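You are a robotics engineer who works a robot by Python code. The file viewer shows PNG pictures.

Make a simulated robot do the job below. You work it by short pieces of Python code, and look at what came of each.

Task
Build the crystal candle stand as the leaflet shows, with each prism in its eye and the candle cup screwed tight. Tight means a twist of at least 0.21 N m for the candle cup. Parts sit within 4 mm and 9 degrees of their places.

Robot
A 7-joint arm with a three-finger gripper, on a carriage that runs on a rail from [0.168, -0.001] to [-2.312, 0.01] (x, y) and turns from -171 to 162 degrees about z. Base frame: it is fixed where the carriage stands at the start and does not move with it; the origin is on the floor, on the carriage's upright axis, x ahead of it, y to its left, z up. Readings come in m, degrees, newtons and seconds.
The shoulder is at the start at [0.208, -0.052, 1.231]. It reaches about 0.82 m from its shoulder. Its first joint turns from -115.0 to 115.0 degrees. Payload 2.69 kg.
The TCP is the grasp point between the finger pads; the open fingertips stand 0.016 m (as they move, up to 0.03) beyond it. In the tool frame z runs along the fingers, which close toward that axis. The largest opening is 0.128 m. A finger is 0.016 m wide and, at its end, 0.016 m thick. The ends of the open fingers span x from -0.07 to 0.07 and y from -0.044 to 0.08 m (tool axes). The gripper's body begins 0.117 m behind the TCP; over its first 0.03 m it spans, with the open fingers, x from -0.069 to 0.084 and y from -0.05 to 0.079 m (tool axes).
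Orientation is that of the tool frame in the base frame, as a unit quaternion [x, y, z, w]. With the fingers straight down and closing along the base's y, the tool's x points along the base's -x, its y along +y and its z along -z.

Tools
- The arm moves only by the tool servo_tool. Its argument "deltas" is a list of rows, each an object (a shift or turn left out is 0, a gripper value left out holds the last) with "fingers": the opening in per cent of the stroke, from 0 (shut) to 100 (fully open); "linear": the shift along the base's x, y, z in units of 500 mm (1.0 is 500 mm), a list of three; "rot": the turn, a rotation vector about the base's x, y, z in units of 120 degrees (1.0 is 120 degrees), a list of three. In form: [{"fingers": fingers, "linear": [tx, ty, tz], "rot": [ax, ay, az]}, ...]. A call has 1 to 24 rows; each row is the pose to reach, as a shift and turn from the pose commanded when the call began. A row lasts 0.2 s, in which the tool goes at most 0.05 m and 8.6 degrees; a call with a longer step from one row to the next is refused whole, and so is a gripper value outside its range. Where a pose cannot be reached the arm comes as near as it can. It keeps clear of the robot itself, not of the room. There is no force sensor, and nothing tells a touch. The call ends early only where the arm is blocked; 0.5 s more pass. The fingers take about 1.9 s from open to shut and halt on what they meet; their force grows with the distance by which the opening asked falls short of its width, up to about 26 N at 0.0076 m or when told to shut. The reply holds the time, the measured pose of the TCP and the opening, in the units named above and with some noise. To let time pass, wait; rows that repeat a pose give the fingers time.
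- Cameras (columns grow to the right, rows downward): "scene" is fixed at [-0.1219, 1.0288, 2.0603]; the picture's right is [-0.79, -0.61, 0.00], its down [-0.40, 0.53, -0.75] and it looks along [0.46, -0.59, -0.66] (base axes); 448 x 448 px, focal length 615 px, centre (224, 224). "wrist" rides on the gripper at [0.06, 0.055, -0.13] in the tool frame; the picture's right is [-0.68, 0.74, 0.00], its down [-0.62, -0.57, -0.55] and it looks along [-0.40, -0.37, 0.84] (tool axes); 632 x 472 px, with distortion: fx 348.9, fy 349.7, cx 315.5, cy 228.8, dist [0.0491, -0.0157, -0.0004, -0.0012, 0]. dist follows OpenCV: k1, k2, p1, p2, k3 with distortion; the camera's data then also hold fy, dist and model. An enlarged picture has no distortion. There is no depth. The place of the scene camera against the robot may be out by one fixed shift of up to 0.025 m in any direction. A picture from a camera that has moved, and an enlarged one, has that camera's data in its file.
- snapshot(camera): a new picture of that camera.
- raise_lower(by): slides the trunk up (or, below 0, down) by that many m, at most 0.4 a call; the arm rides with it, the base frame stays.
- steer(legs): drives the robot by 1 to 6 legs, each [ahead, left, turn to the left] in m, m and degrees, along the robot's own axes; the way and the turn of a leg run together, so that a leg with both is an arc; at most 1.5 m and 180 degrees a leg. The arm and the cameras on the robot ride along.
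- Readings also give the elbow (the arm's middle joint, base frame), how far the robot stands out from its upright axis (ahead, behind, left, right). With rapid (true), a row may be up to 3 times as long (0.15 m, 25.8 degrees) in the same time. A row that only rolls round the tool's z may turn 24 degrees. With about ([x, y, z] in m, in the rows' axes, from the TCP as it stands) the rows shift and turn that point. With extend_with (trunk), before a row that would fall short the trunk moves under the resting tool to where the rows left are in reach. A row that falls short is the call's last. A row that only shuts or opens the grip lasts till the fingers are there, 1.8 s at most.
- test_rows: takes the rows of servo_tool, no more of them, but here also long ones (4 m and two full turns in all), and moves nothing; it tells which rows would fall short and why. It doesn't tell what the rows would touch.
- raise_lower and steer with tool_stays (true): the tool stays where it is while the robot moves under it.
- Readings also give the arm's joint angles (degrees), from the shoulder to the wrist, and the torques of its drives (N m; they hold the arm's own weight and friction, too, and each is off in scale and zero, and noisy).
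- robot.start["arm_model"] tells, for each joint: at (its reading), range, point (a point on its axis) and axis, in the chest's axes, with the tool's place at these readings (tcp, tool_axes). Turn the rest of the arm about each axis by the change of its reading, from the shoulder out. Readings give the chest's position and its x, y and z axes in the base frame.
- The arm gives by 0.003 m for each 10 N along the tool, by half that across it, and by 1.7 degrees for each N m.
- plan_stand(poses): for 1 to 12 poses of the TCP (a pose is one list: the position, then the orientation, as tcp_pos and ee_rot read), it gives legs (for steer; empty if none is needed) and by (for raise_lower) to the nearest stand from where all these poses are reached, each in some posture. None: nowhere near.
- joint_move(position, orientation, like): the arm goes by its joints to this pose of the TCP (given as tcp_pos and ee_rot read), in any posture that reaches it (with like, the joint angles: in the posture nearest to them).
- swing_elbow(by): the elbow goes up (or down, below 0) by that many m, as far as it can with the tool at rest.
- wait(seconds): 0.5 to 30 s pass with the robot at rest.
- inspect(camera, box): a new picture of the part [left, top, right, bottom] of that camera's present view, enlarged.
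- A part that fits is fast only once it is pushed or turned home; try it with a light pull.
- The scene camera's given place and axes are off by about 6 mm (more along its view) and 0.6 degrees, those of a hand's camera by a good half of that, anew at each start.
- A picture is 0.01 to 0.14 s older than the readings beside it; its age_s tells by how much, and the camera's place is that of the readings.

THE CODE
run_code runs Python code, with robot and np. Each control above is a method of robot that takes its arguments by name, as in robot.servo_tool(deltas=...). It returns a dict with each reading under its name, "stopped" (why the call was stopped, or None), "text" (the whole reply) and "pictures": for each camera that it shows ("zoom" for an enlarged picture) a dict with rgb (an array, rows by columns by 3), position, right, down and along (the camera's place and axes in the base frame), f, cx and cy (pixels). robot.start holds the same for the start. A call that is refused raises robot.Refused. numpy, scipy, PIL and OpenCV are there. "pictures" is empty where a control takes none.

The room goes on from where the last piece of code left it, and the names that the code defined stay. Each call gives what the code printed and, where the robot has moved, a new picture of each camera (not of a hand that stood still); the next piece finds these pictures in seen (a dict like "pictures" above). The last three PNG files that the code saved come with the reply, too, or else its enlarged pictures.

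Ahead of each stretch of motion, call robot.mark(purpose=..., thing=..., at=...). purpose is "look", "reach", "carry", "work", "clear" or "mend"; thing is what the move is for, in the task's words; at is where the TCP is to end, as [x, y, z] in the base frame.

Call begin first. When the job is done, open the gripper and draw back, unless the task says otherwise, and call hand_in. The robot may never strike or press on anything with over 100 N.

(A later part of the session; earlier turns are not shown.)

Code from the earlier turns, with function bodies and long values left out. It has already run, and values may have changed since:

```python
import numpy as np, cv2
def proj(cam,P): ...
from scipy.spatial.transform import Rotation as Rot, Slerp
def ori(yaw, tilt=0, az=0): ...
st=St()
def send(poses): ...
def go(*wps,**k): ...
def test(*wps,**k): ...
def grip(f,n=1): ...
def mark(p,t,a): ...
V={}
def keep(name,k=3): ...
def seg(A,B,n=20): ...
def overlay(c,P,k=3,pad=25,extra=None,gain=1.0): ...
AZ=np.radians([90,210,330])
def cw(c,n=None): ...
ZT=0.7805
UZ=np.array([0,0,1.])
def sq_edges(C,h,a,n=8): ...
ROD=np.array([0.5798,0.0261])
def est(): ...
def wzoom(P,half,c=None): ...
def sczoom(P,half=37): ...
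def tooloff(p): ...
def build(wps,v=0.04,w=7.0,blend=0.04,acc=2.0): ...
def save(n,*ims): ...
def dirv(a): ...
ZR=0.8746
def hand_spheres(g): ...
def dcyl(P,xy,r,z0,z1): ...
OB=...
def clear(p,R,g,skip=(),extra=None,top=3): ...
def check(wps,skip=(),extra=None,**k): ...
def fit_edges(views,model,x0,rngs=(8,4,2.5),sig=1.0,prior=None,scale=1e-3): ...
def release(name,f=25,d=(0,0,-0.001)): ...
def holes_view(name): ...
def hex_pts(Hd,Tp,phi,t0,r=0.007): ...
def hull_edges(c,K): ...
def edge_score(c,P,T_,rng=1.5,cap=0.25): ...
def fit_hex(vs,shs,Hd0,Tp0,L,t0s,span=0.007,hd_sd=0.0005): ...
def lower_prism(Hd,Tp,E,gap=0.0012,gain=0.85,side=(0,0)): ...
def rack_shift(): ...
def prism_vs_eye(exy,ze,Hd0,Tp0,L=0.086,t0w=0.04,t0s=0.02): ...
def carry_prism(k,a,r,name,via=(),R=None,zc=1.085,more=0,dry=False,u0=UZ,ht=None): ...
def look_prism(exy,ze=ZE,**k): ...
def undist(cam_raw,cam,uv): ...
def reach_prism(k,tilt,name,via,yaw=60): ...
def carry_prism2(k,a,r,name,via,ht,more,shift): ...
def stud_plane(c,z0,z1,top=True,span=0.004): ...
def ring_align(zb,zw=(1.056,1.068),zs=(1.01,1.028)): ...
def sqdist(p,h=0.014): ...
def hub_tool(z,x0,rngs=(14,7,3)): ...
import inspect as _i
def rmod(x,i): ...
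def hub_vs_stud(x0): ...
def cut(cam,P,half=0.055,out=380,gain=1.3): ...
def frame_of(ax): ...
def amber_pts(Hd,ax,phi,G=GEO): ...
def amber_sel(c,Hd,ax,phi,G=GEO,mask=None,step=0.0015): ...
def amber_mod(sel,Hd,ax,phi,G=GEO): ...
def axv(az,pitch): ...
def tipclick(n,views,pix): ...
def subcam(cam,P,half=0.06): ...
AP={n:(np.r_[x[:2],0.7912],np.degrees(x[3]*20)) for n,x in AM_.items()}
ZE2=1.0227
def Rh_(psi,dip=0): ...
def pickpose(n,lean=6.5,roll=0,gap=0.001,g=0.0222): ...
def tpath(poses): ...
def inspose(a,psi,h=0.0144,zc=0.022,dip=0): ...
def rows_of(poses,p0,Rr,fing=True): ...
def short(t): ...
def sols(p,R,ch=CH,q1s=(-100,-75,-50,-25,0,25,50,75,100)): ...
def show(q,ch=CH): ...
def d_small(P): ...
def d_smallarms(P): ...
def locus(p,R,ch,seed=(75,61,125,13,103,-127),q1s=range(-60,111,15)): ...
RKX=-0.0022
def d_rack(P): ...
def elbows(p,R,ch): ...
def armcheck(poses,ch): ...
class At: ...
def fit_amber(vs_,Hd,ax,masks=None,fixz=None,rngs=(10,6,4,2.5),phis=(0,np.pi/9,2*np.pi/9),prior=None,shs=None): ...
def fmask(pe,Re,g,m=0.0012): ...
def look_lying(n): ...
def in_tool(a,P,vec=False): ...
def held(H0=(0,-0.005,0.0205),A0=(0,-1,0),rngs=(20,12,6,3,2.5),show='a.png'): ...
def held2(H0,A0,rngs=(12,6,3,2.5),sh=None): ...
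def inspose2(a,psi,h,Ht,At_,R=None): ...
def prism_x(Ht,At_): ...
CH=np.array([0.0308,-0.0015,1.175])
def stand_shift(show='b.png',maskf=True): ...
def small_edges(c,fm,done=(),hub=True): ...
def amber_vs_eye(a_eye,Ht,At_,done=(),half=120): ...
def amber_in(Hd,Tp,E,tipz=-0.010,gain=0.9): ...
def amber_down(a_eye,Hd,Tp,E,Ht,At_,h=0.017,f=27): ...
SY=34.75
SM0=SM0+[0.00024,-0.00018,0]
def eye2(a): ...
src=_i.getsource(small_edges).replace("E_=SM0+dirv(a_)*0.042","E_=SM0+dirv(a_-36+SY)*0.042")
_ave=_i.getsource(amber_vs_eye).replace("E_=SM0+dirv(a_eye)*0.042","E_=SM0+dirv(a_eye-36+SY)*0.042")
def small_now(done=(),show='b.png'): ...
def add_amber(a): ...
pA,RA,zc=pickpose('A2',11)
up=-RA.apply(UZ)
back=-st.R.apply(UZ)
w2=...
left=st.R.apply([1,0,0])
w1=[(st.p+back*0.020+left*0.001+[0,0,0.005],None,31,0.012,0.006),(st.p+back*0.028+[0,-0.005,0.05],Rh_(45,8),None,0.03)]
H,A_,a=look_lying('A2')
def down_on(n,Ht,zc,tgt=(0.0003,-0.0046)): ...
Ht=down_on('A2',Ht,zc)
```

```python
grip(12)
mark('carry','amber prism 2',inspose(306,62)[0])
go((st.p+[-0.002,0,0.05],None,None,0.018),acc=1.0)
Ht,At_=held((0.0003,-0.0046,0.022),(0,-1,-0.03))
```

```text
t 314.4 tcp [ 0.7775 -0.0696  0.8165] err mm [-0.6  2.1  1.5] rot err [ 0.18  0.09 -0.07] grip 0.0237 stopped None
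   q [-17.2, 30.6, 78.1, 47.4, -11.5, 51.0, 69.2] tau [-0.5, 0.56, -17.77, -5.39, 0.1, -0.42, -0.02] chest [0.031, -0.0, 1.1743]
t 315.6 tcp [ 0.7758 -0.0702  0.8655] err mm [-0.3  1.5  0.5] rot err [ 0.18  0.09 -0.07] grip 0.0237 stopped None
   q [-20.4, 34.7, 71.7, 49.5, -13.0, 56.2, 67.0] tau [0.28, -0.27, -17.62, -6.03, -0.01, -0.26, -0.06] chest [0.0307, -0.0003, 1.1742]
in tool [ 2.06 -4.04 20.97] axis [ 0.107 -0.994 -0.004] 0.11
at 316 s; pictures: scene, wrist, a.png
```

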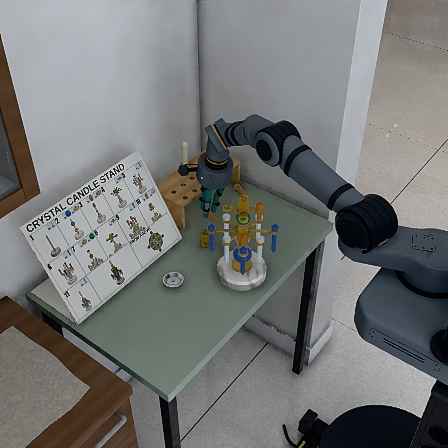

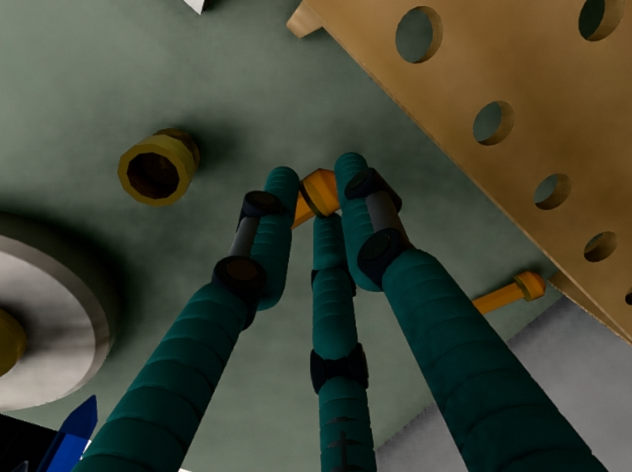

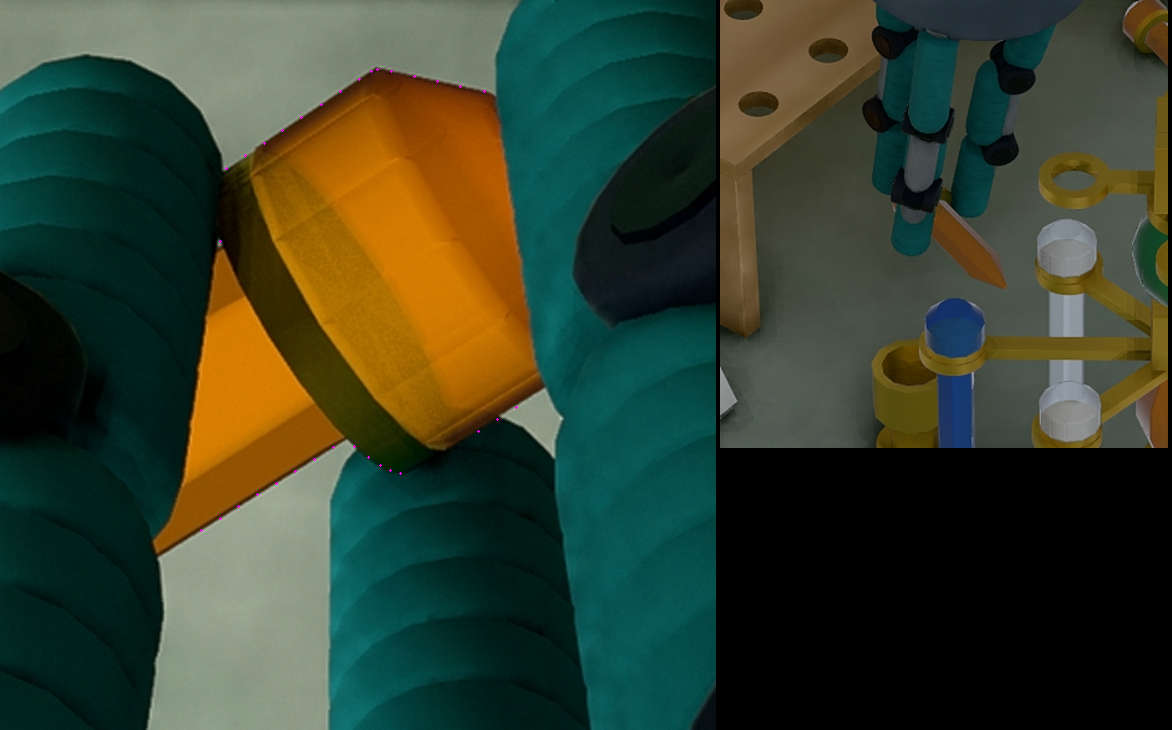

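```python
Ht=Ht+np.array([-0.35,-0.36,0.87])*0.002; print(Ht,np.degrees(AZ))
for psi in (58,62,65,68):
    for h in (0.018,0.020,0.022):
        p,R=inspose2(306,psi,h,Ht,At_); print(psi,h,clear(p,R,0.0235,top=4),clear(p,R,0.030,top=2),clear(p,R,0.033,top=2))
```

```text
[ 0.0014 -0.0048  0.0227] [ 90. 210. 330.]
58 0.018 [(3.1, 'smallarms', 0), (5.0, 'small', 0), (7.5, 'stack', 0), (12.7, 'rod', 0)] [(1.2, 'smallarms', 0), (2.4, 'small', 0)] [(0.3, 'smallarms', 0), (1.2, 'small', 0)]
58 0.02 [(5.0, 'small', 0), (5.1, 'smallarms', 0), (9.3, 'stack', 0), (12.7, 'rod', 0)] [(2.4, 'small', 0), (3.2, 'smallarms', 0)] [(1.2, 'small', 0), (2.3, 'smallarms', 0)]
58 0.022 [(5.0, 'small', 0), (7.1, 'smallarms', 0), (11.3, 'stack', 0), (12.7, 'rod', 0)] [(2.4, 'small', 0), (5.2, 'smallarms', 0)] [(1.2, 'small', 0), (4.3, 'smallarms', 0)]
62 0.018 [(3.1, 'smallarms', 0), (5.4, 'small', 0), (7.6, 'stack', 0), (13.5, 'rod', 0)] [(1.3, 'smallarms', 0), (2.9, 'small', 0)] [(0.5, 'smallarms', 0), (1.7, 'small', 0)]
62 0.02 [(5.1, 'smallarms', 0), (5.4, 'small', 0), (9.5, 'stack', 0), (13.5, 'rod', 0)] [(2.9, 'small', 0), (3.3, 'smallarms', 0)] [(1.7, 'small', 0), (2.4, 'smallarms', 0)]
62 0.022 [(5.4, 'small', 0), (7.1, 'smallarms', 0), (11.4, 'stack', 0), (13.5, 'rod', 0)] [(2.9, 'small', 0), (5.2, 'smallarms', 0)] [(1.7, 'small', 0), (4.4, 'smallarms', 0)]
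65 0.018 [(3.2, 'smallarms', 0), (4.8, 'wallR', 5), (5.8, 'small', 0), (7.8, 'stack', 0)] [(1.5, 'smallarms', 0), (3.3, 'small', 0)] [(0.9, 'smallarms', 0), (2.2, 'small', 0)]
65 0.02 [(4.8, 'wallR', 5), (5.2, 'smallarms', 0), (5.8, 'small', 0), (9.7, 'stack', 0)] [(3.3, 'small', 0), (3.4, 'smallarms', 0)] [(2.2, 'small', 0), (2.7, 'smallarms', 0)]
65 0.022 [(4.8, 'wallR', 5), (5.8, 'small', 0), (7.1, 'smallarms', 0), (11.6, 'stack', 0)] [(3.3, 'small', 0), (4.8, 'wallR', 5)] [(2.2, 'small', 0), (4.6, 'smallarms', 0)]
68 0.018 [(-6.9, 'wallR', 5), (3.3, 'smallarms', 0), (6.2, 'small', 0), (8.1, 'stack', 0)] [(-6.9, 'wallR', 5), (1.9, 'smallarms', 0)] [(-6.9, 'wallR', 5), (1.4, 'smallarms', 0)]
68 0.02 [(-6.9, 'wallR', 5), (5.2, 'smallarms', 0), (6.2, 'small', 0), (9.9, 'stack', 0)] [(-6.9, 'wallR', 5), (3.7, 'smallarms', 0)] [(-6.9, 'wallR', 5), (2.7, 'small', 0)]
68 0.022 [(-6.9, 'wallR', 5), (6.2, 'small', 0), (7.2, 'smallarms', 0), (11.7, 'stack', 0)] [(-6.9, 'wallR', 5), (3.8, 'small', 0)] [(-6.9, 'wallR', 5), (2.7, 'small', 0)]
at 316 s; pictures: none, as the robot has not moved
```

```python
PX=prism_x(Ht,At_)
pI,RI=inspose2(306,60,0.0585,Ht,At_); pI=pI+[-0.001,-0.0015,0]
w2=[(np.array([0.745,-0.065,1.0]),ori(-88,20,5),None,None,0.05),(np.array([0.645,-0.05,1.118]),Rh_(38,40),None,None,0.03),(pI+[0,0,0.015],RI,None,None,0.005),(pI,RI,None,0.012)]
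check(w2,extra=PX); armcheck(build(w2),CH); r=test(*w2); print(len(build(w2,w=6.5)))
if 'every row' in r['text']:
    r=go(*w2,w=6.5); print(r['elbow'])
    Hd,Tp,E=amber_vs_eye(306,Ht,At_,done=(216,))
```

```text
clearance [(8.0, 'smallarms', 9, [0.592, -0.03, 1.086]), (21.8, 'small', 9, [0.592, -0.03, 1.086]), (24.0, 'rack', 1, [0.774, -0.071, 0.874]), (37.6, 'cup', 9, [0.774, -0.071, 0.874])]
worst elbow-wall mm [258, 250, 246, 248, 249, 252, 258, 264, 270, 276, 277, 273, 263, 247, 224, 198, 173, 152, 137, 133, 131]
every row is in reach
22
t 320.5 tcp [ 0.5905 -0.0289  1.0868] err mm [-1.4  1.4  0.8] rot err [-0.38  0.29  0.09] grip 0.0237 stopped None
   q [-27.4, 85.0, 62.3, 89.9, 19.7, 127.9, -116.8] tau [0.23, 0.24, -14.44, -2.64, 0.85, 1.57, 0.03] chest [0.0308, -0.0006, 1.1746]
[0.3768, -0.1543, 1.2792]
  stand shift 0 [-0.2  -0.06 -0.49] 0.25 61
  stand shift 1 [-0.04 -0.01 -0.02] 0.13 123
  wrist alone: head-eye [-0.81  0.88 58.38]
head-eye [-1.45  0.75 58.27] tip-eye [-4.28 -1.12  7.89] wrist shift [-0.51 -0.47 -0.15] 0.19
at 320 s; pictures: scene, wrist, a.png
```

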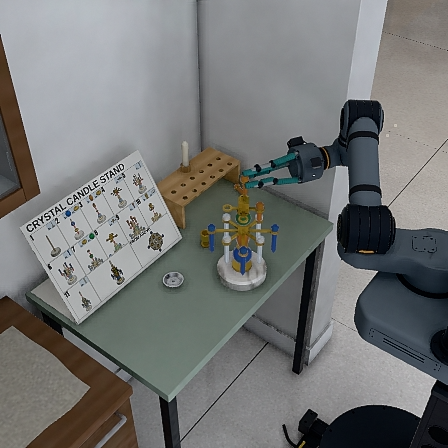

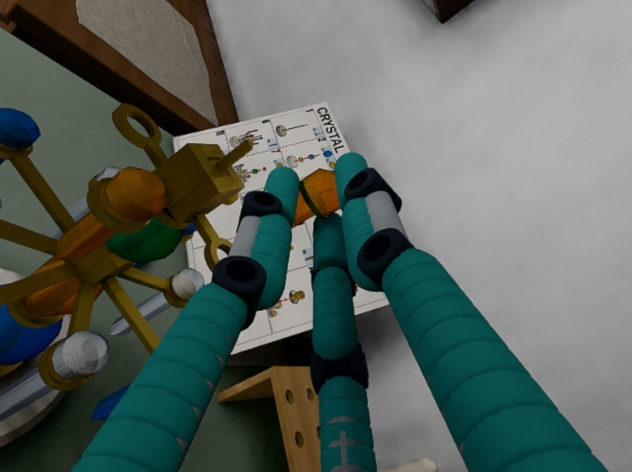

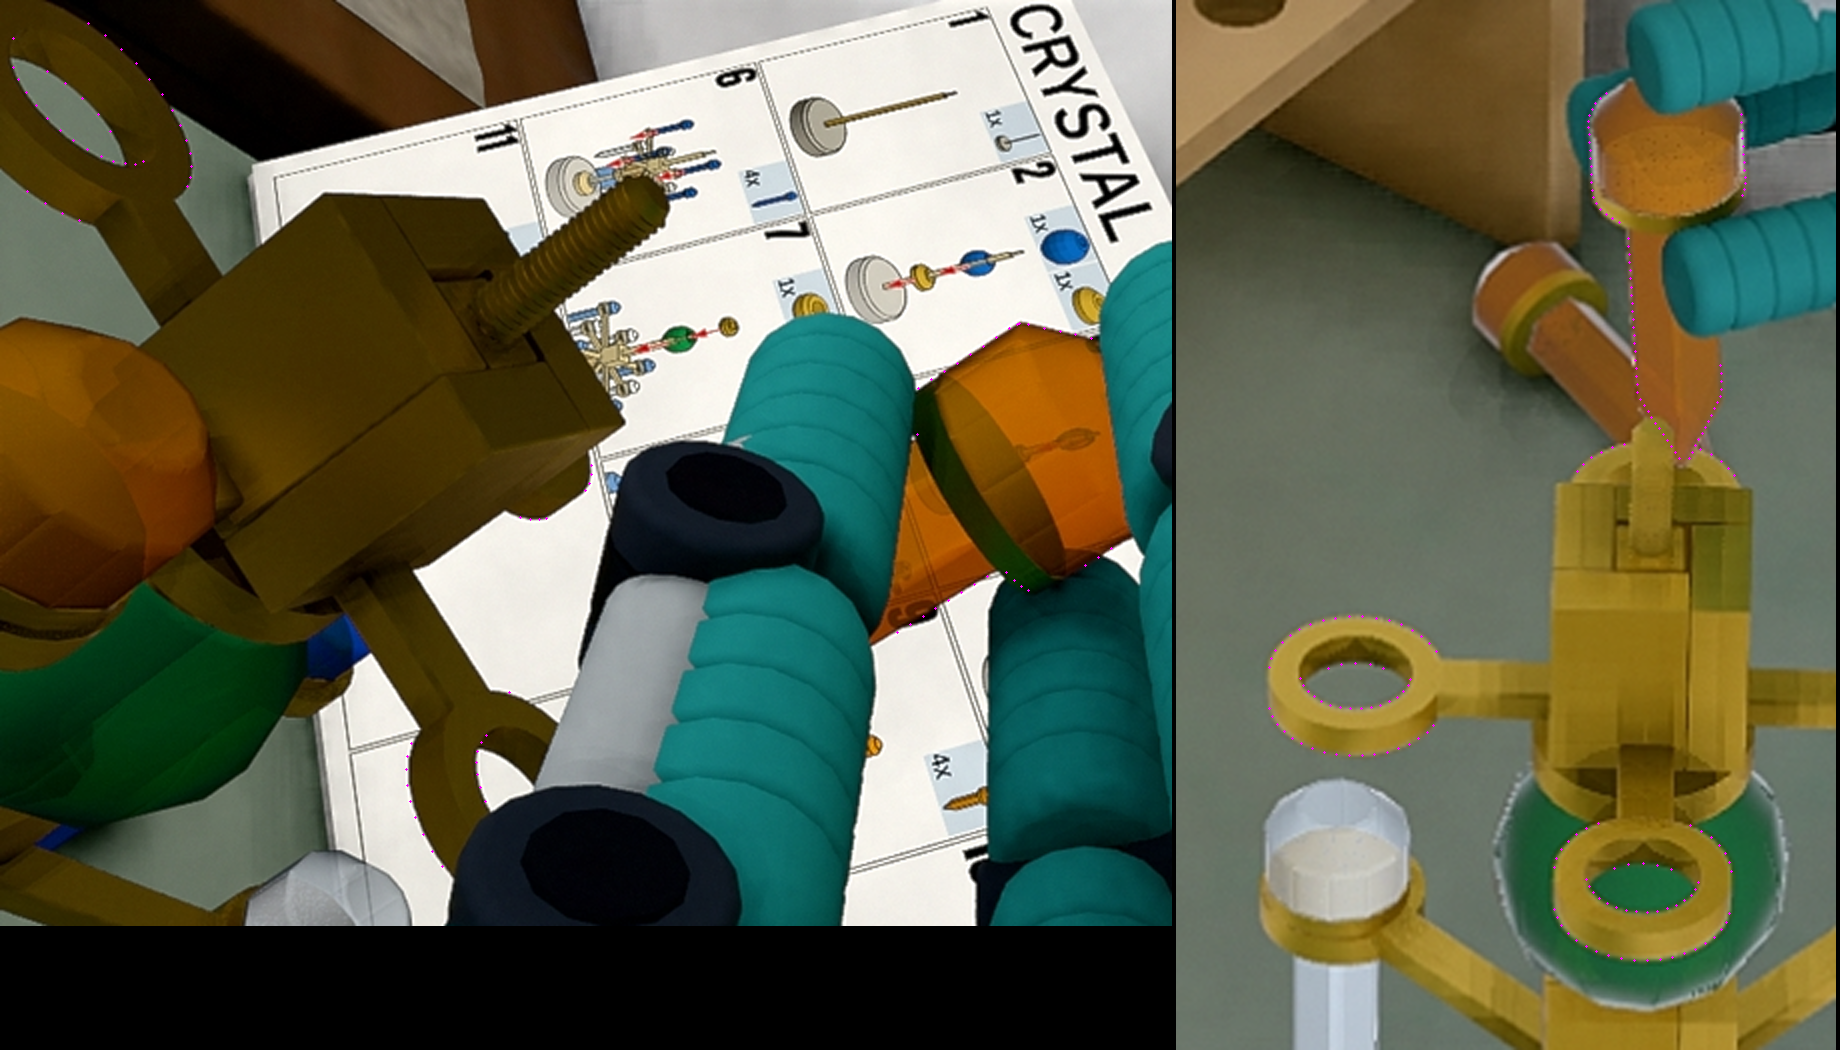

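```python
At_=est()[1].inv().apply((Tp-Hd)/np.linalg.norm(Tp-Hd)); print(At_)
amber_in(Hd,Tp,E,tipz=-0.008,gain=0.8)
Hd,Tp,E=amber_vs_eye(306,Ht,At_,done=(216,))
```

```text
[ 0.137  -0.989  -0.0555]
t 321.6 tcp [ 0.5931 -0.0301  1.0689] err mm [0.2 1.  0.1] rot err [-0.16  0.35  0.09] grip 0.0237 stopped None
   q [-25.6, 82.9, 67.8, 88.0, 18.8, 130.8, -123.1] tau [0.59, 0.62, -14.33, -2.6, 0.64, 1.51, 0.04] chest [0.0308, -0.0003, 1.1746]
  stand shift 0 [-0.36  1.   -0.24] 0.26 38
  stand shift 1 [-0.03  0.01 -0.03] 0.14 118
  wrist alone: head-eye [ 1.52  0.59 42.74]
head-eye [ 0.81  0.17 42.69] tip-eye [ 1.1   0.79 -7.8 ] wrist shift [-0.67  0.82  0.  ] 0.2
at 322 s; pictures: scene, wrist, a.png
```

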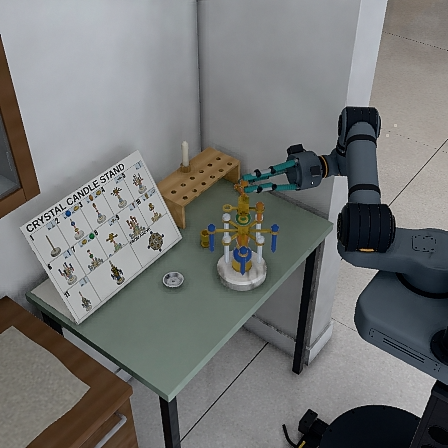

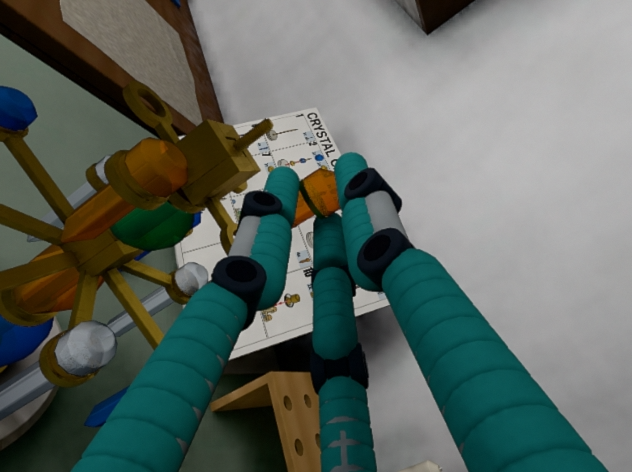

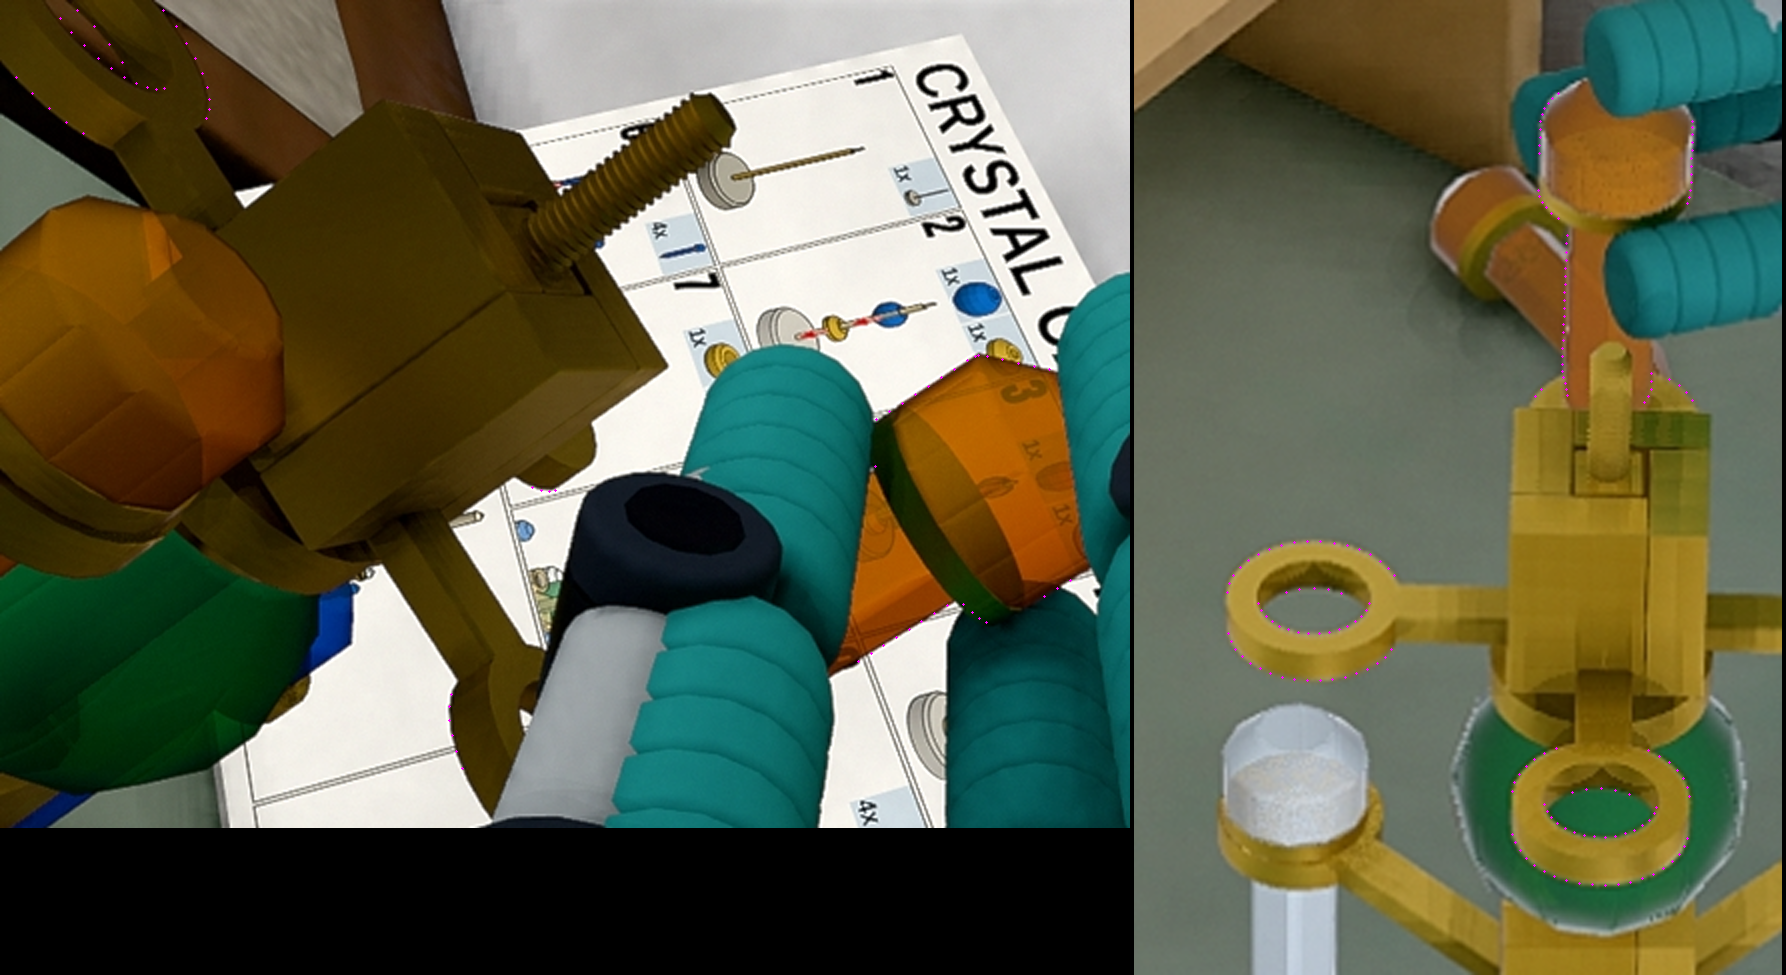

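```python
r=test((st.p-[0,0,0.024],))
if 'every row' in r['text']:
    amber_down(306,Hd,Tp,E,Ht,At_,h=0.0205,f=26)
    Hd,Tp,E=amber_vs_eye(306,Ht,At_,done=(216,),half=150)
```

```text
every row is in reach
[[(5.1, 'smallarms', 0), (5.2, 'small', 0)], [(3.0, 'small', 0), (3.7, 'smallarms', 0)], [(1.4, 'small', 0), (2.4, 'smallarms', 0)]]
t 322.9 tcp [ 0.5921 -0.0299  1.0478] err mm [-0.   1.5  1.2] rot err [-0.16  0.35  0.09] grip 0.0237 stopped None
   q [-24.5, 81.8, 71.5, 86.4, 19.3, 129.4, -124.1] tau [-0.31, 0.84, -14.85, -1.87, 0.73, 1.48, 0.04] chest [0.0307, -0.0003, 1.1746]
  stand shift 0 [-0.96  0.52 -1.99] 0.24 37
  stand shift 1 [-0.06 -0.01 -0.03] 0.17 112
  wrist alone: head-eye [ 0.94  0.06 20.92]
head-eye [ 0.66  0.14 20.9 ] tip-eye [  2.23   1.93 -29.55] wrist shift [-1.25  0.26 -1.85] 0.2
at 323 s; pictures: scene, wrist, a.png
```

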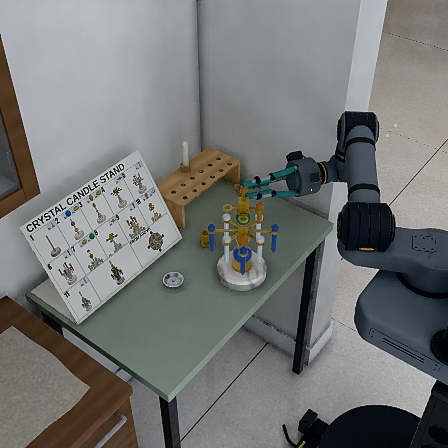

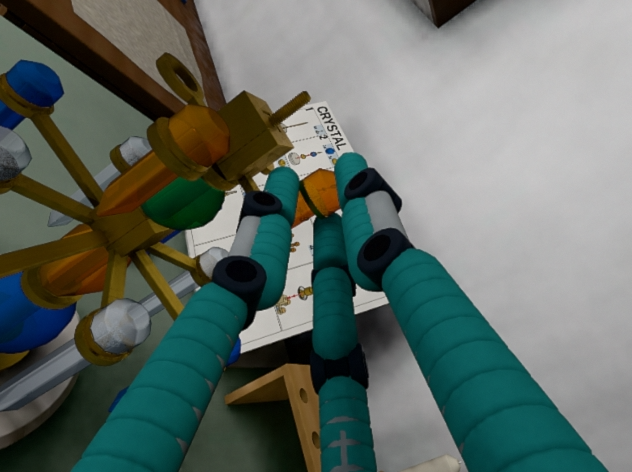

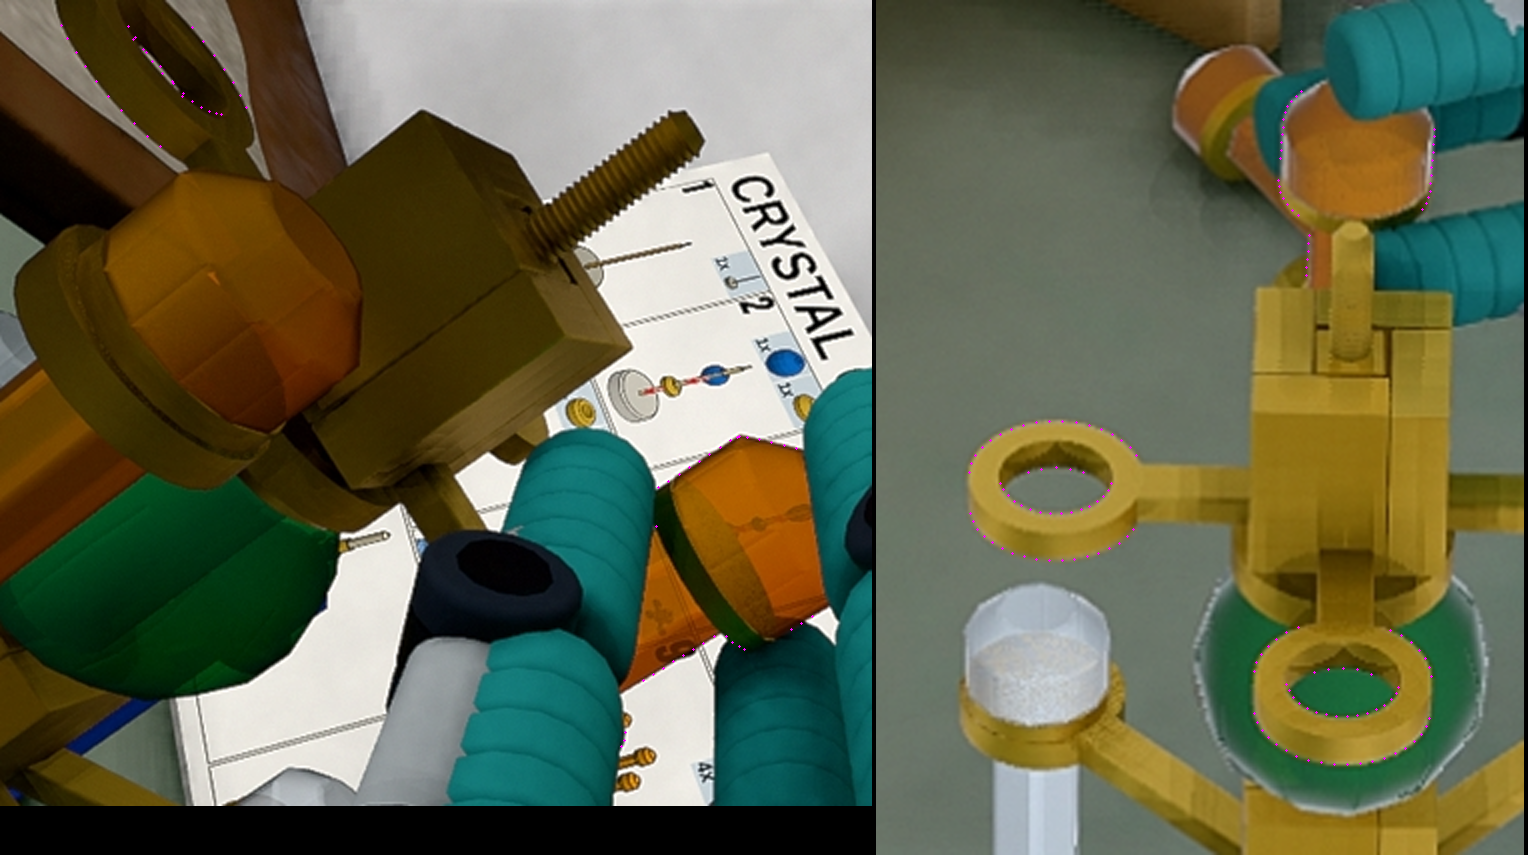

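```python
mark('clear','amber prism 2',st.p)
send([(st.p,st.R,21.0),(st.p,st.R,26.5)])
small_now((216,306)); save('a.png',wzoom([*eye2(306),1.025],110)['rgb'])
```

```text
t 323.9 tcp [ 0.592  -0.0301  1.0479] err mm [-0.1  1.3  1.3] rot err [0.02 0.04 0.  ] grip 0.0342 stopped None
   q [-24.4, 81.7, 71.6, 86.3, 19.2, 129.7, -124.6] tau [0.22, 0.21, -13.93, -2.33, 0.61, 1.53, -0.03] chest [0.0307, -0.0004, 1.1746]
small hub shift [-0.03 -0.07] yaw 34.62 0.12
at 324 s; pictures: scene, wrist, b.png, a.png
```

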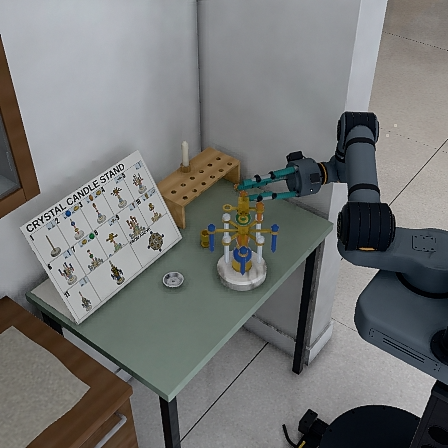

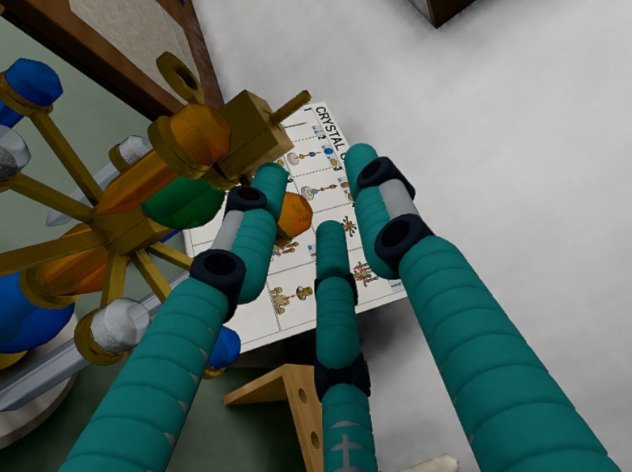

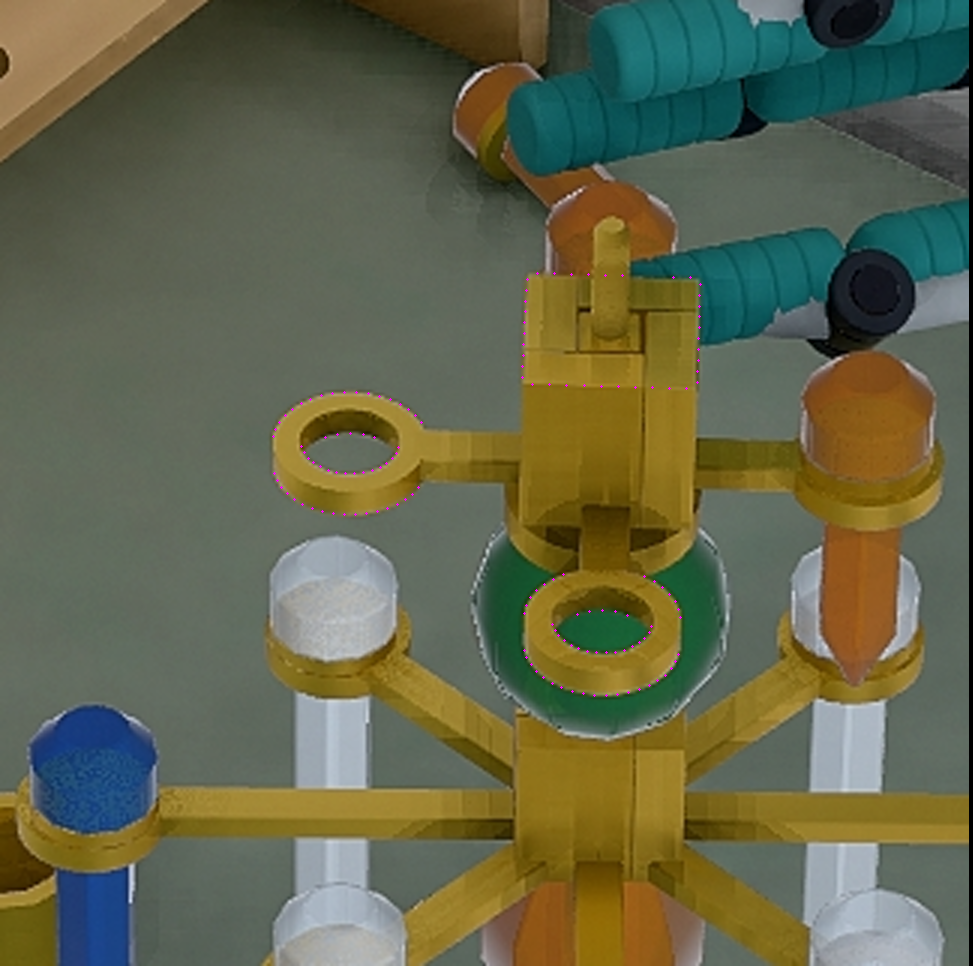

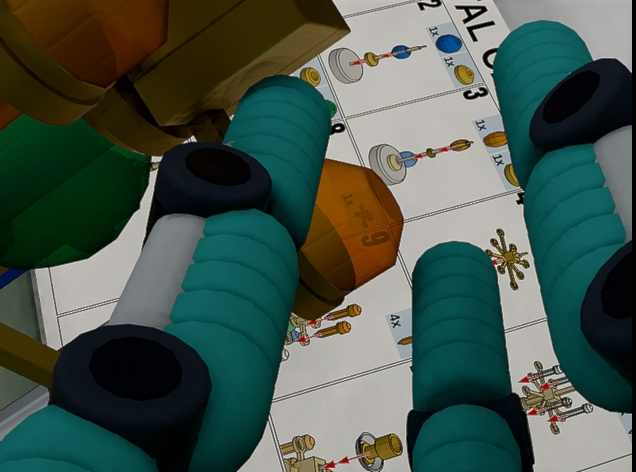

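```python
add_amber(306)
RZ=lambda a: Rot.from_euler('z',a,degrees=True)
def pickpose(n,lean=6.5,roll=0,gap=0.001,g=0.0235,opt=0,dy=0):
    Hd,az=AP[n]
    R=ori(az+90,lean,az+180); R=Rot.from_rotvec(dirv(az)*np.radians(roll))*R
    lo=lambda zc: min(((R.apply(hand_spheres(gg)[:,:3]-[0,-0.0048+dy,zc])+Hd)[:,2]-hand_spheres(gg)[:,3]).min() for gg in (g,g+0.010))
    zc=0.02
    for _ in range(5): zc+=(ZT+gap-lo(zc))/abs(R.apply(UZ)[2])
    return Hd-R.apply([0,-0.0048+dy,zc]),R*RZ(opt),zc
for lean in (14,17,20,23,26):
    p,R,zc_=pickpose('A3',lean,opt=-120); print(lean,p.round(4),round(zc_,4),clear(p,R,0.033,top=3),clear(p,R,0.030,top=2))
for n_ in ('s9','s10'):
    print(n_,proj(cw(n_),AP['A3'][0]))
im=[cut(cw(n_),AP['A3'][0]+[0.015,0,0.03],0.085,800,1.6)[0] for n_ in ('s9',)]
c=cw('s9'); Pk=np.vstack([seg([0.829+RKX,-0.303,ZR],[0.829+RKX,-0.014,ZR],60)[0],seg([0.829+RKX,-0.303,ZR-0.008],[0.829+RKX,-0.014,ZR-0.008],60)[0],seg([0.829+RKX,-0.294,ZT],[0.829+RKX,-0.294,ZR],20)[0],seg([0.829+RKX,-0.303,ZT],[0.829+RKX,-0.303,ZR],20)[0]])
b=sczoom([0.83,-0.27,0.83],37)
save('a.png',overlay(c,Pk+[0.0011,0.002,0],2,gain=1.5),overlay(b,Pk[40:],2,pad=60))
```

```text
14 [ 0.8069 -0.2683  0.8145] 0.0229 [(-5.8, 'rack', 1), (1.1, 'table', 0), (31.6, 'wallR', 2)] [(-4.5, 'rack', 1), (1.4, 'table', 0)]
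17 [ 0.8056 -0.2679  0.8151] 0.0235 [(-1.9, 'rack', 1), (1.1, 'table', 0), (34.1, 'wallR', 2)] [(-0.7, 'rack', 1), (1.5, 'table', 0)]
20 [ 0.8042 -0.2674  0.8155] 0.0241 [(0.6, 'rack', 1), (1.1, 'table', 0), (36.6, 'wallR', 2)] [(1.5, 'table', 0), (1.8, 'rack', 1)]
23 [ 0.8028 -0.2669  0.8158] 0.0247 [(1.1, 'table', 0), (2.6, 'rack', 1), (39.1, 'wallR', 2)] [(1.5, 'table', 0), (4.0, 'rack', 1)]
26 [ 0.8013 -0.2664  0.8161] 0.0253 [(1.1, 'table', 0), (5.7, 'rack', 1), (41.5, 'wallR', 1)] [(1.6, 'table', 0), (7.0, 'rack', 1)]
s9 [[1371.9886  674.3921]]
s10 [[1648.2804  934.0178]]
at 324 s; pictures: a.png
```

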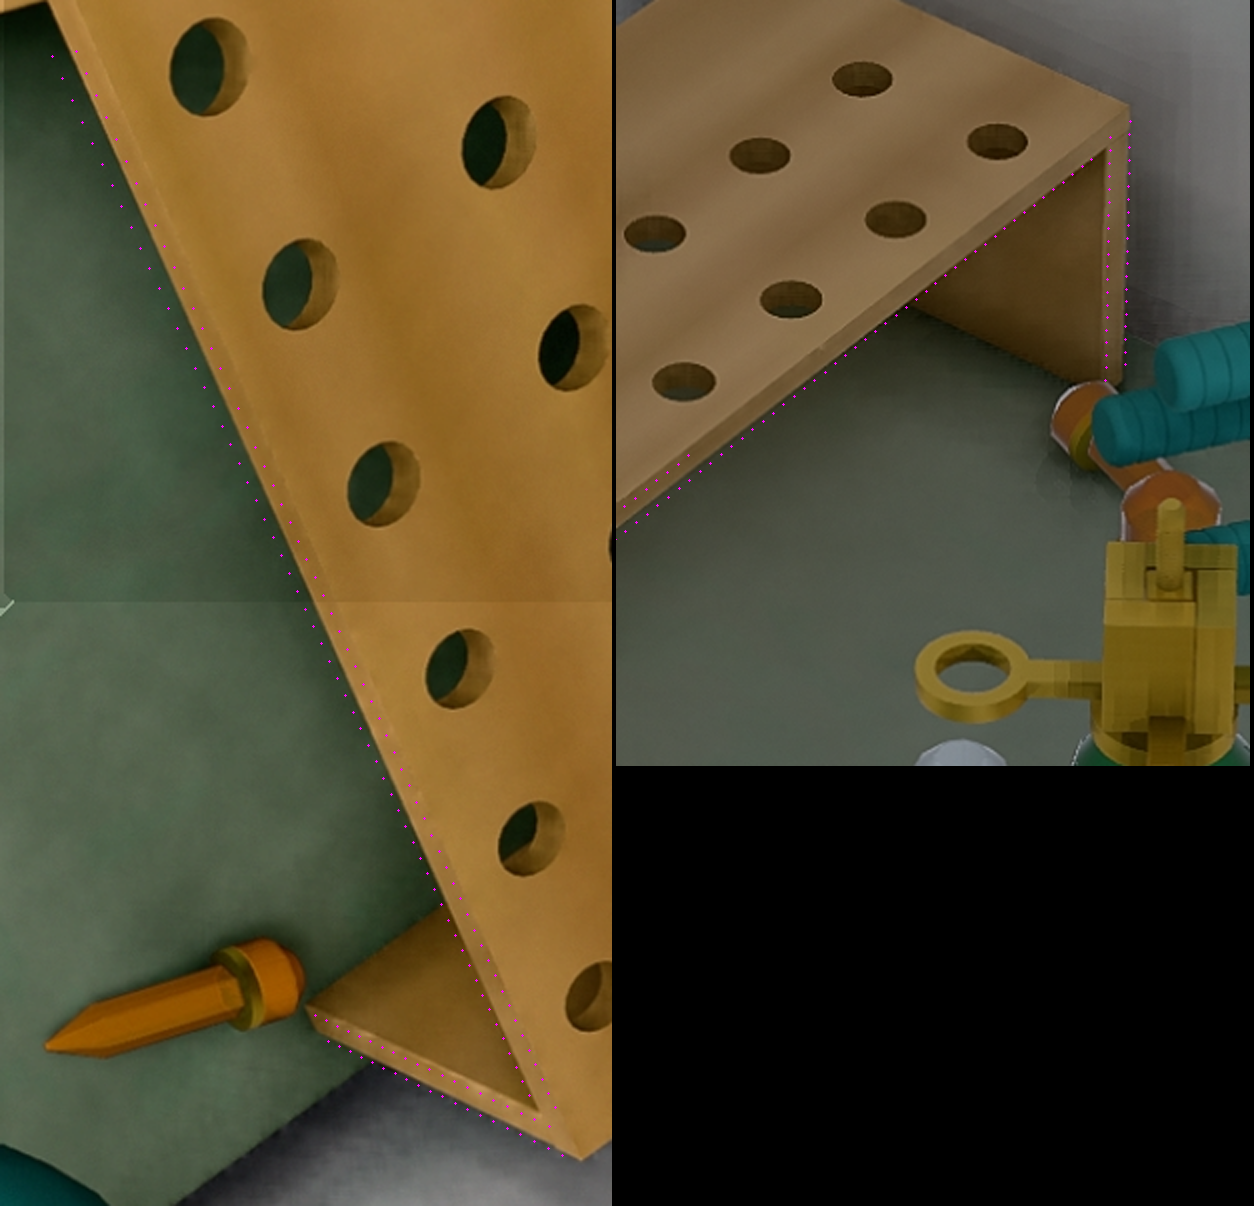

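```python
RKX=-0.0012
OPT=-120
p0,R0_,zc0=pickpose('A3',21,opt=OPT); AP['A3b']=(AP['A3'][0]+dirv(163)*0.020,161.3); p1,R1_,zc1=pickpose('A3b',9,opt=OPT); print(p0,zc0,p1,zc1)
up=-R0_.apply(UZ); right=-st.R.apply([1,0,0])
w1=[(st.p+[0,0,0.016]+right*0.001,None,None,0.009,0.004),(st.p+[0,0,0.05]+right*0.02,Rh_(55,8),None,0.03)]
check(w1,acc=1.0)
pM=np.array([0.625,-0.17,1.06]); RM=Rot.from_euler('z',8,degrees=True)*R0_
w2=[(pM,RM,25)]
with At(w1[-1][0],w1[-1][1],26.5): check(w2); P2=build(w2); armcheck(P2,CH); print(len(P2))
print(short(test(*(w1+w2))['text']))
CHF=CH+[0.1343,0,0]
with At(pM+[0.1343,0,0],RM,25):
    w3=[(p0+up*0.09,R0_,None,None,0.03),(p0+up*0.022,R0_,None,0.025)]
    check(w3+[(p0,R0_),(p1,R1_,21,0.004)]); P3=build(w3+[(p0,R0_),(p1,R1_,21)]); armcheck(P3,CHF)
sft=np.array([0.1343,0,0])
pre=[(w1[-1][0],w1[-1][1]),P2[len(P2)//2][:2],(pM,RM),(p0+up*0.09-sft,R0_),(p0-sft,R0_),(p1-sft,R1_),(p1-sft+[-0.02,0.03,0.15],R1_)]
print(short(tpath(pre)))
HtC=RZ(120).apply([0.0016,-0.0047,0.0215]); AtC=RZ(120).apply([0.12,-0.993,0])
def Rhc(psi,dip=0,opt=-120): return Rh_(psi,dip)*RZ(opt)
for a,psi in ((36,-78),(36,-85),(36,-95),(126,-54),(126,-70),(126,-90)):
    p,R=inspose2(a,psi,0.019,HtC,AtC,Rhc(psi))
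    seq=[(np.array([0.74,-0.1,1.08])-sft,Rhc(-25,70)),(np.array([0.70,0.0,1.14])-sft,Rhc(psi*0.65,45)),(np.array([0.65,0.04,1.14])-sft,Rhc(psi*0.88,20)),(p+[0,0,0.06]-sft,R),(p-sft,R)]
    print(a,psi,short(tpath(pre+seq)),clear(p,R,0.0235,top=3),clear(p,R,0.033,top=2))
```

```text
[ 0.8038 -0.2673  0.8156] 0.024286259233697316 [ 0.7899 -0.2632  0.8135] 0.021849562654052853
clearance [(-0.3, 'am306', 0, [0.592, -0.032, 1.051]), (3.0, 'small', 0, [0.592, -0.032, 1.051]), (28.9, 'rod', 0, [0.605, -0.039, 1.091]), (31.9, 'wallR', 5, [0.609, -0.041, 1.099])]
clearance [(1.6, 'wallR', 5, [0.613, -0.076, 1.089]), (26.5, 'am306', 0, [0.611, -0.059, 1.094]), (108.6, 'E270', 0, [0.624, -0.161, 1.063]), (111.2, 'bigarms', 0, [0.625, -0.168, 1.061])]
worst elbow-wall mm [166, 174, 185, 196, 206, 215, 224, 232, 239, 245, 251, 256, 261, 266, 270, 273, 274]
17
every row is in reach
every row is in reach
clearance [(1.3, 'table', 0, [0.797, -0.265, 0.815]), (2.7, 'rack', 1, [0.801, -0.266, 0.818]), (44.5, 'wallR', 2, [0.783, -0.26, 0.872]), (132.9, 'am306', 4, [0.762, -0.188, 1.026])]
worst elbow-wall mm [195, 187, 175, 164, 152, 145, 140, 137, 135, 133, 131, 130]
every row is in reach
36 -78 every row is in reach [(0.4, 'small', 0), (4.0, 'smallarms', 0), (8.2, 'rod', 0)] [(-3.9, 'small', 0), (3.0, 'smallarms', 0)]
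36 -85 every row is in reach [(1.2, 'small', 0), (4.0, 'smallarms', 0), (10.0, 'rod', 0)] [(-2.9, 'small', 0), (3.0, 'smallarms', 0)]
36 -95 every row is in reach [(3.1, 'small', 0), (4.0, 'smallarms', 0), (12.1, 'stack', 0)] [(-0.7, 'small', 0), (3.0, 'smallarms', 0)]
126 -54 every row is in reach [(4.0, 'smallarms', 0), (18.0, 'stack', 0), (20.1, 'small', 0)] [(3.0, 'smallarms', 0), (17.4, 'stack', 0)]
126 -70 every row is in reach [(4.0, 'smallarms', 0), (14.7, 'stack', 0), (15.9, 'small', 0)] [(3.0, 'smallarms', 0), (13.0, 'stack', 0)]
126 -90 every row is in reach [(4.0, 'smallarms', 0), (9.8, 'small', 0), (10.8, 'stack', 0)] [(3.0, 'smallarms', 0), (7.3, 'small', 0)]
at 324 s; pictures: scene, wrist
```

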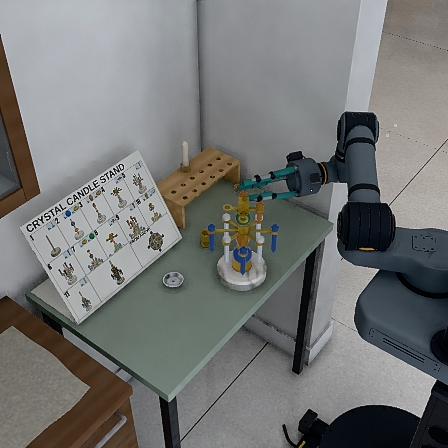

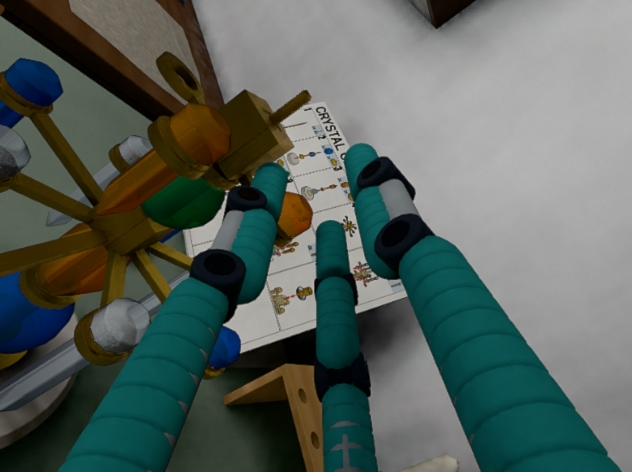

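```python
w1=[(st.p+[0,0,0.018],None,None,0.009,0.003),(st.p+[0.004,-0.004,0.052],Rh_(54,10),None,0.03)]
w2=[(np.array([0.61,-0.08,1.10]),Rh_(28,42)*RZ(-25),None,None,0.04),(pM,RM,25)]
check(w1,acc=1.0)
with At(w1[-1][0],w1[-1][1],26.5): check(w2,w=8); P2=build(w2,w=8); armcheck(P2,CH); print(len(P2))
r=test(*(w1+w2))
if 'every row' in r['text']:
    mark('clear','amber prism 2',w1[-1][0]); go(*w1,acc=1.0)
    mark('reach','amber prism 3',p0); r=go(*w2,w=8,acc=1.5); ch0=np.array(r['chest position']); print(r['elbow'])
```

```text
clearance [(-0.1, 'am306', 0, [0.592, -0.031, 1.051]), (2.8, 'small', 0, [0.592, -0.031, 1.051]), (21.2, 'rod', 0, [0.595, -0.035, 1.092])]
clearance [(26.3, 'rod', 0, [0.597, -0.038, 1.099]), (28.6, 'am306', 0, [0.601, -0.053, 1.099]), (30.7, 'small', 0, [0.597, -0.038, 1.099]), (44.6, 'smallarms', 0, [0.604, -0.061, 1.099])]
worst elbow-wall mm [180, 201, 231, 262, 288, 307, 308, 304, 298, 292, 287, 283, 279, 276, 274, 274]
16
every row is in reach
t 325.7 tcp [ 0.5972 -0.0354  1.0989] err mm [ 1.1 -0.   0.3] rot err [ 0.08  0.2  -0.32] grip 0.0342 stopped None
   q [-31.2, 89.8, 51.2, 97.0, 28.9, 113.2, -97.7] tau [0.28, -0.03, -13.16, -3.32, 0.83, 1.74, -0.06] chest [0.0308, -0.0004, 1.1746]
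t 329.4 tcp [ 0.6247 -0.1698  1.0618] err mm [-0.3  0.2  1.8] rot err [-0.03 -0.05 -0.16] grip 0.0324 stopped None
   q [-41.3, 80.5, 32.6, 84.7, 0.1, 52.1, -80.0] tau [-0.35, 0.44, -13.92, -5.89, 0.3, -0.36, 0.03] chest [0.0299, -0.0004, 1.1766]
[0.3517, -0.0097, 1.4003]
at 329 s; pictures: scene, wrist
```

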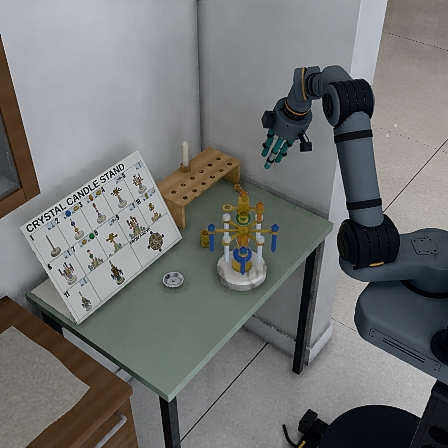

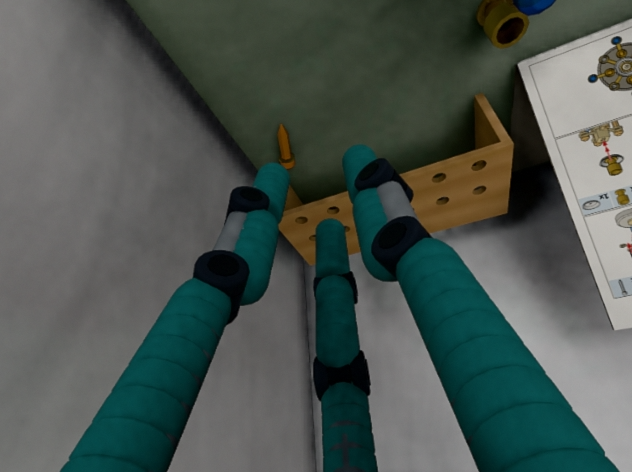

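```python
def drive(dx):
    global CH
    c0=np.array(st.last['chest position']); t0=np.array(st.last['tcp_pos'])
    r=robot.steer(legs=[[dx,0,0]]); c1=np.array(r['chest position']); t1=np.array(r['tcp_pos']); print('moved',c1-c0,t1-t0,r['stopped'])
    d=(c1-c0)*0.7+(t1-t0)*0.3; d[2]=0; st.p=st.p+d; st.last=r; CH=c1; return r
r=drive(0.135)
w3=[(p0+up*0.09,R0_,None,None,0.03),(p0+up*0.022,R0_,None,0.025)]
check(w3); armcheck(build(w3),CH); r=test(*w3)
if 'every row' in r['text']:
    r=go(*w3,acc=1.5); print(r['elbow'])
    H,A_,a=look_lying('A3'); Ht=in_tool(a,H); print(RZ(-120).apply(Ht)*1000,RZ(-120).apply(in_tool(a,A_,True)), 'by readings',RZ(-120).apply(tooloff(AP['A3'][0]))*1000)
```

```text
moved [ 0.1297  0.0007 -0.0002] [ 0.1288  0.0022 -0.0009] None
clearance [(3.2, 'rack', 1, [0.789, -0.262, 0.857]), (21.7, 'table', 0, [0.796, -0.265, 0.836]), (42.6, 'wallR', 2, [0.789, -0.262, 0.857]), (131.7, 'am306', 4, [0.758, -0.186, 1.028])]
worst elbow-wall mm [198, 190, 179, 167, 155, 147, 142, 139, 138, 137]
every row is in reach
t 333.4 tcp [ 0.7959 -0.2628  0.8377] err mm [-0.4  1.9  1.6] rot err [-0.01  0.14  0.17] grip 0.0324 stopped None
   q [-29.2, 71.4, 68.5, 69.0, 12.3, 28.2, -76.7] tau [-0.69, 0.76, -16.92, -4.99, 0.26, -0.51, -0.08] chest [0.1592, 0.0004, 1.1764]
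[0.5643, -0.1085, 1.2457]
seen [ 0.8056 -0.2679  0.7912] d mm [-2.1619  0.7215  0.0418] az 161.7 0.2946873886744247 tcp [ 0.7958 -0.2627  0.837 ] cmd [ 0.7963 -0.2647  0.8361]
[-1.6063 -5.6571 46.0447] [-0.0035 -0.9691 -0.2467] by readings [-1.5837 -3.9068 47.5114]
at 333 s; pictures: scene, wrist, a.png
```

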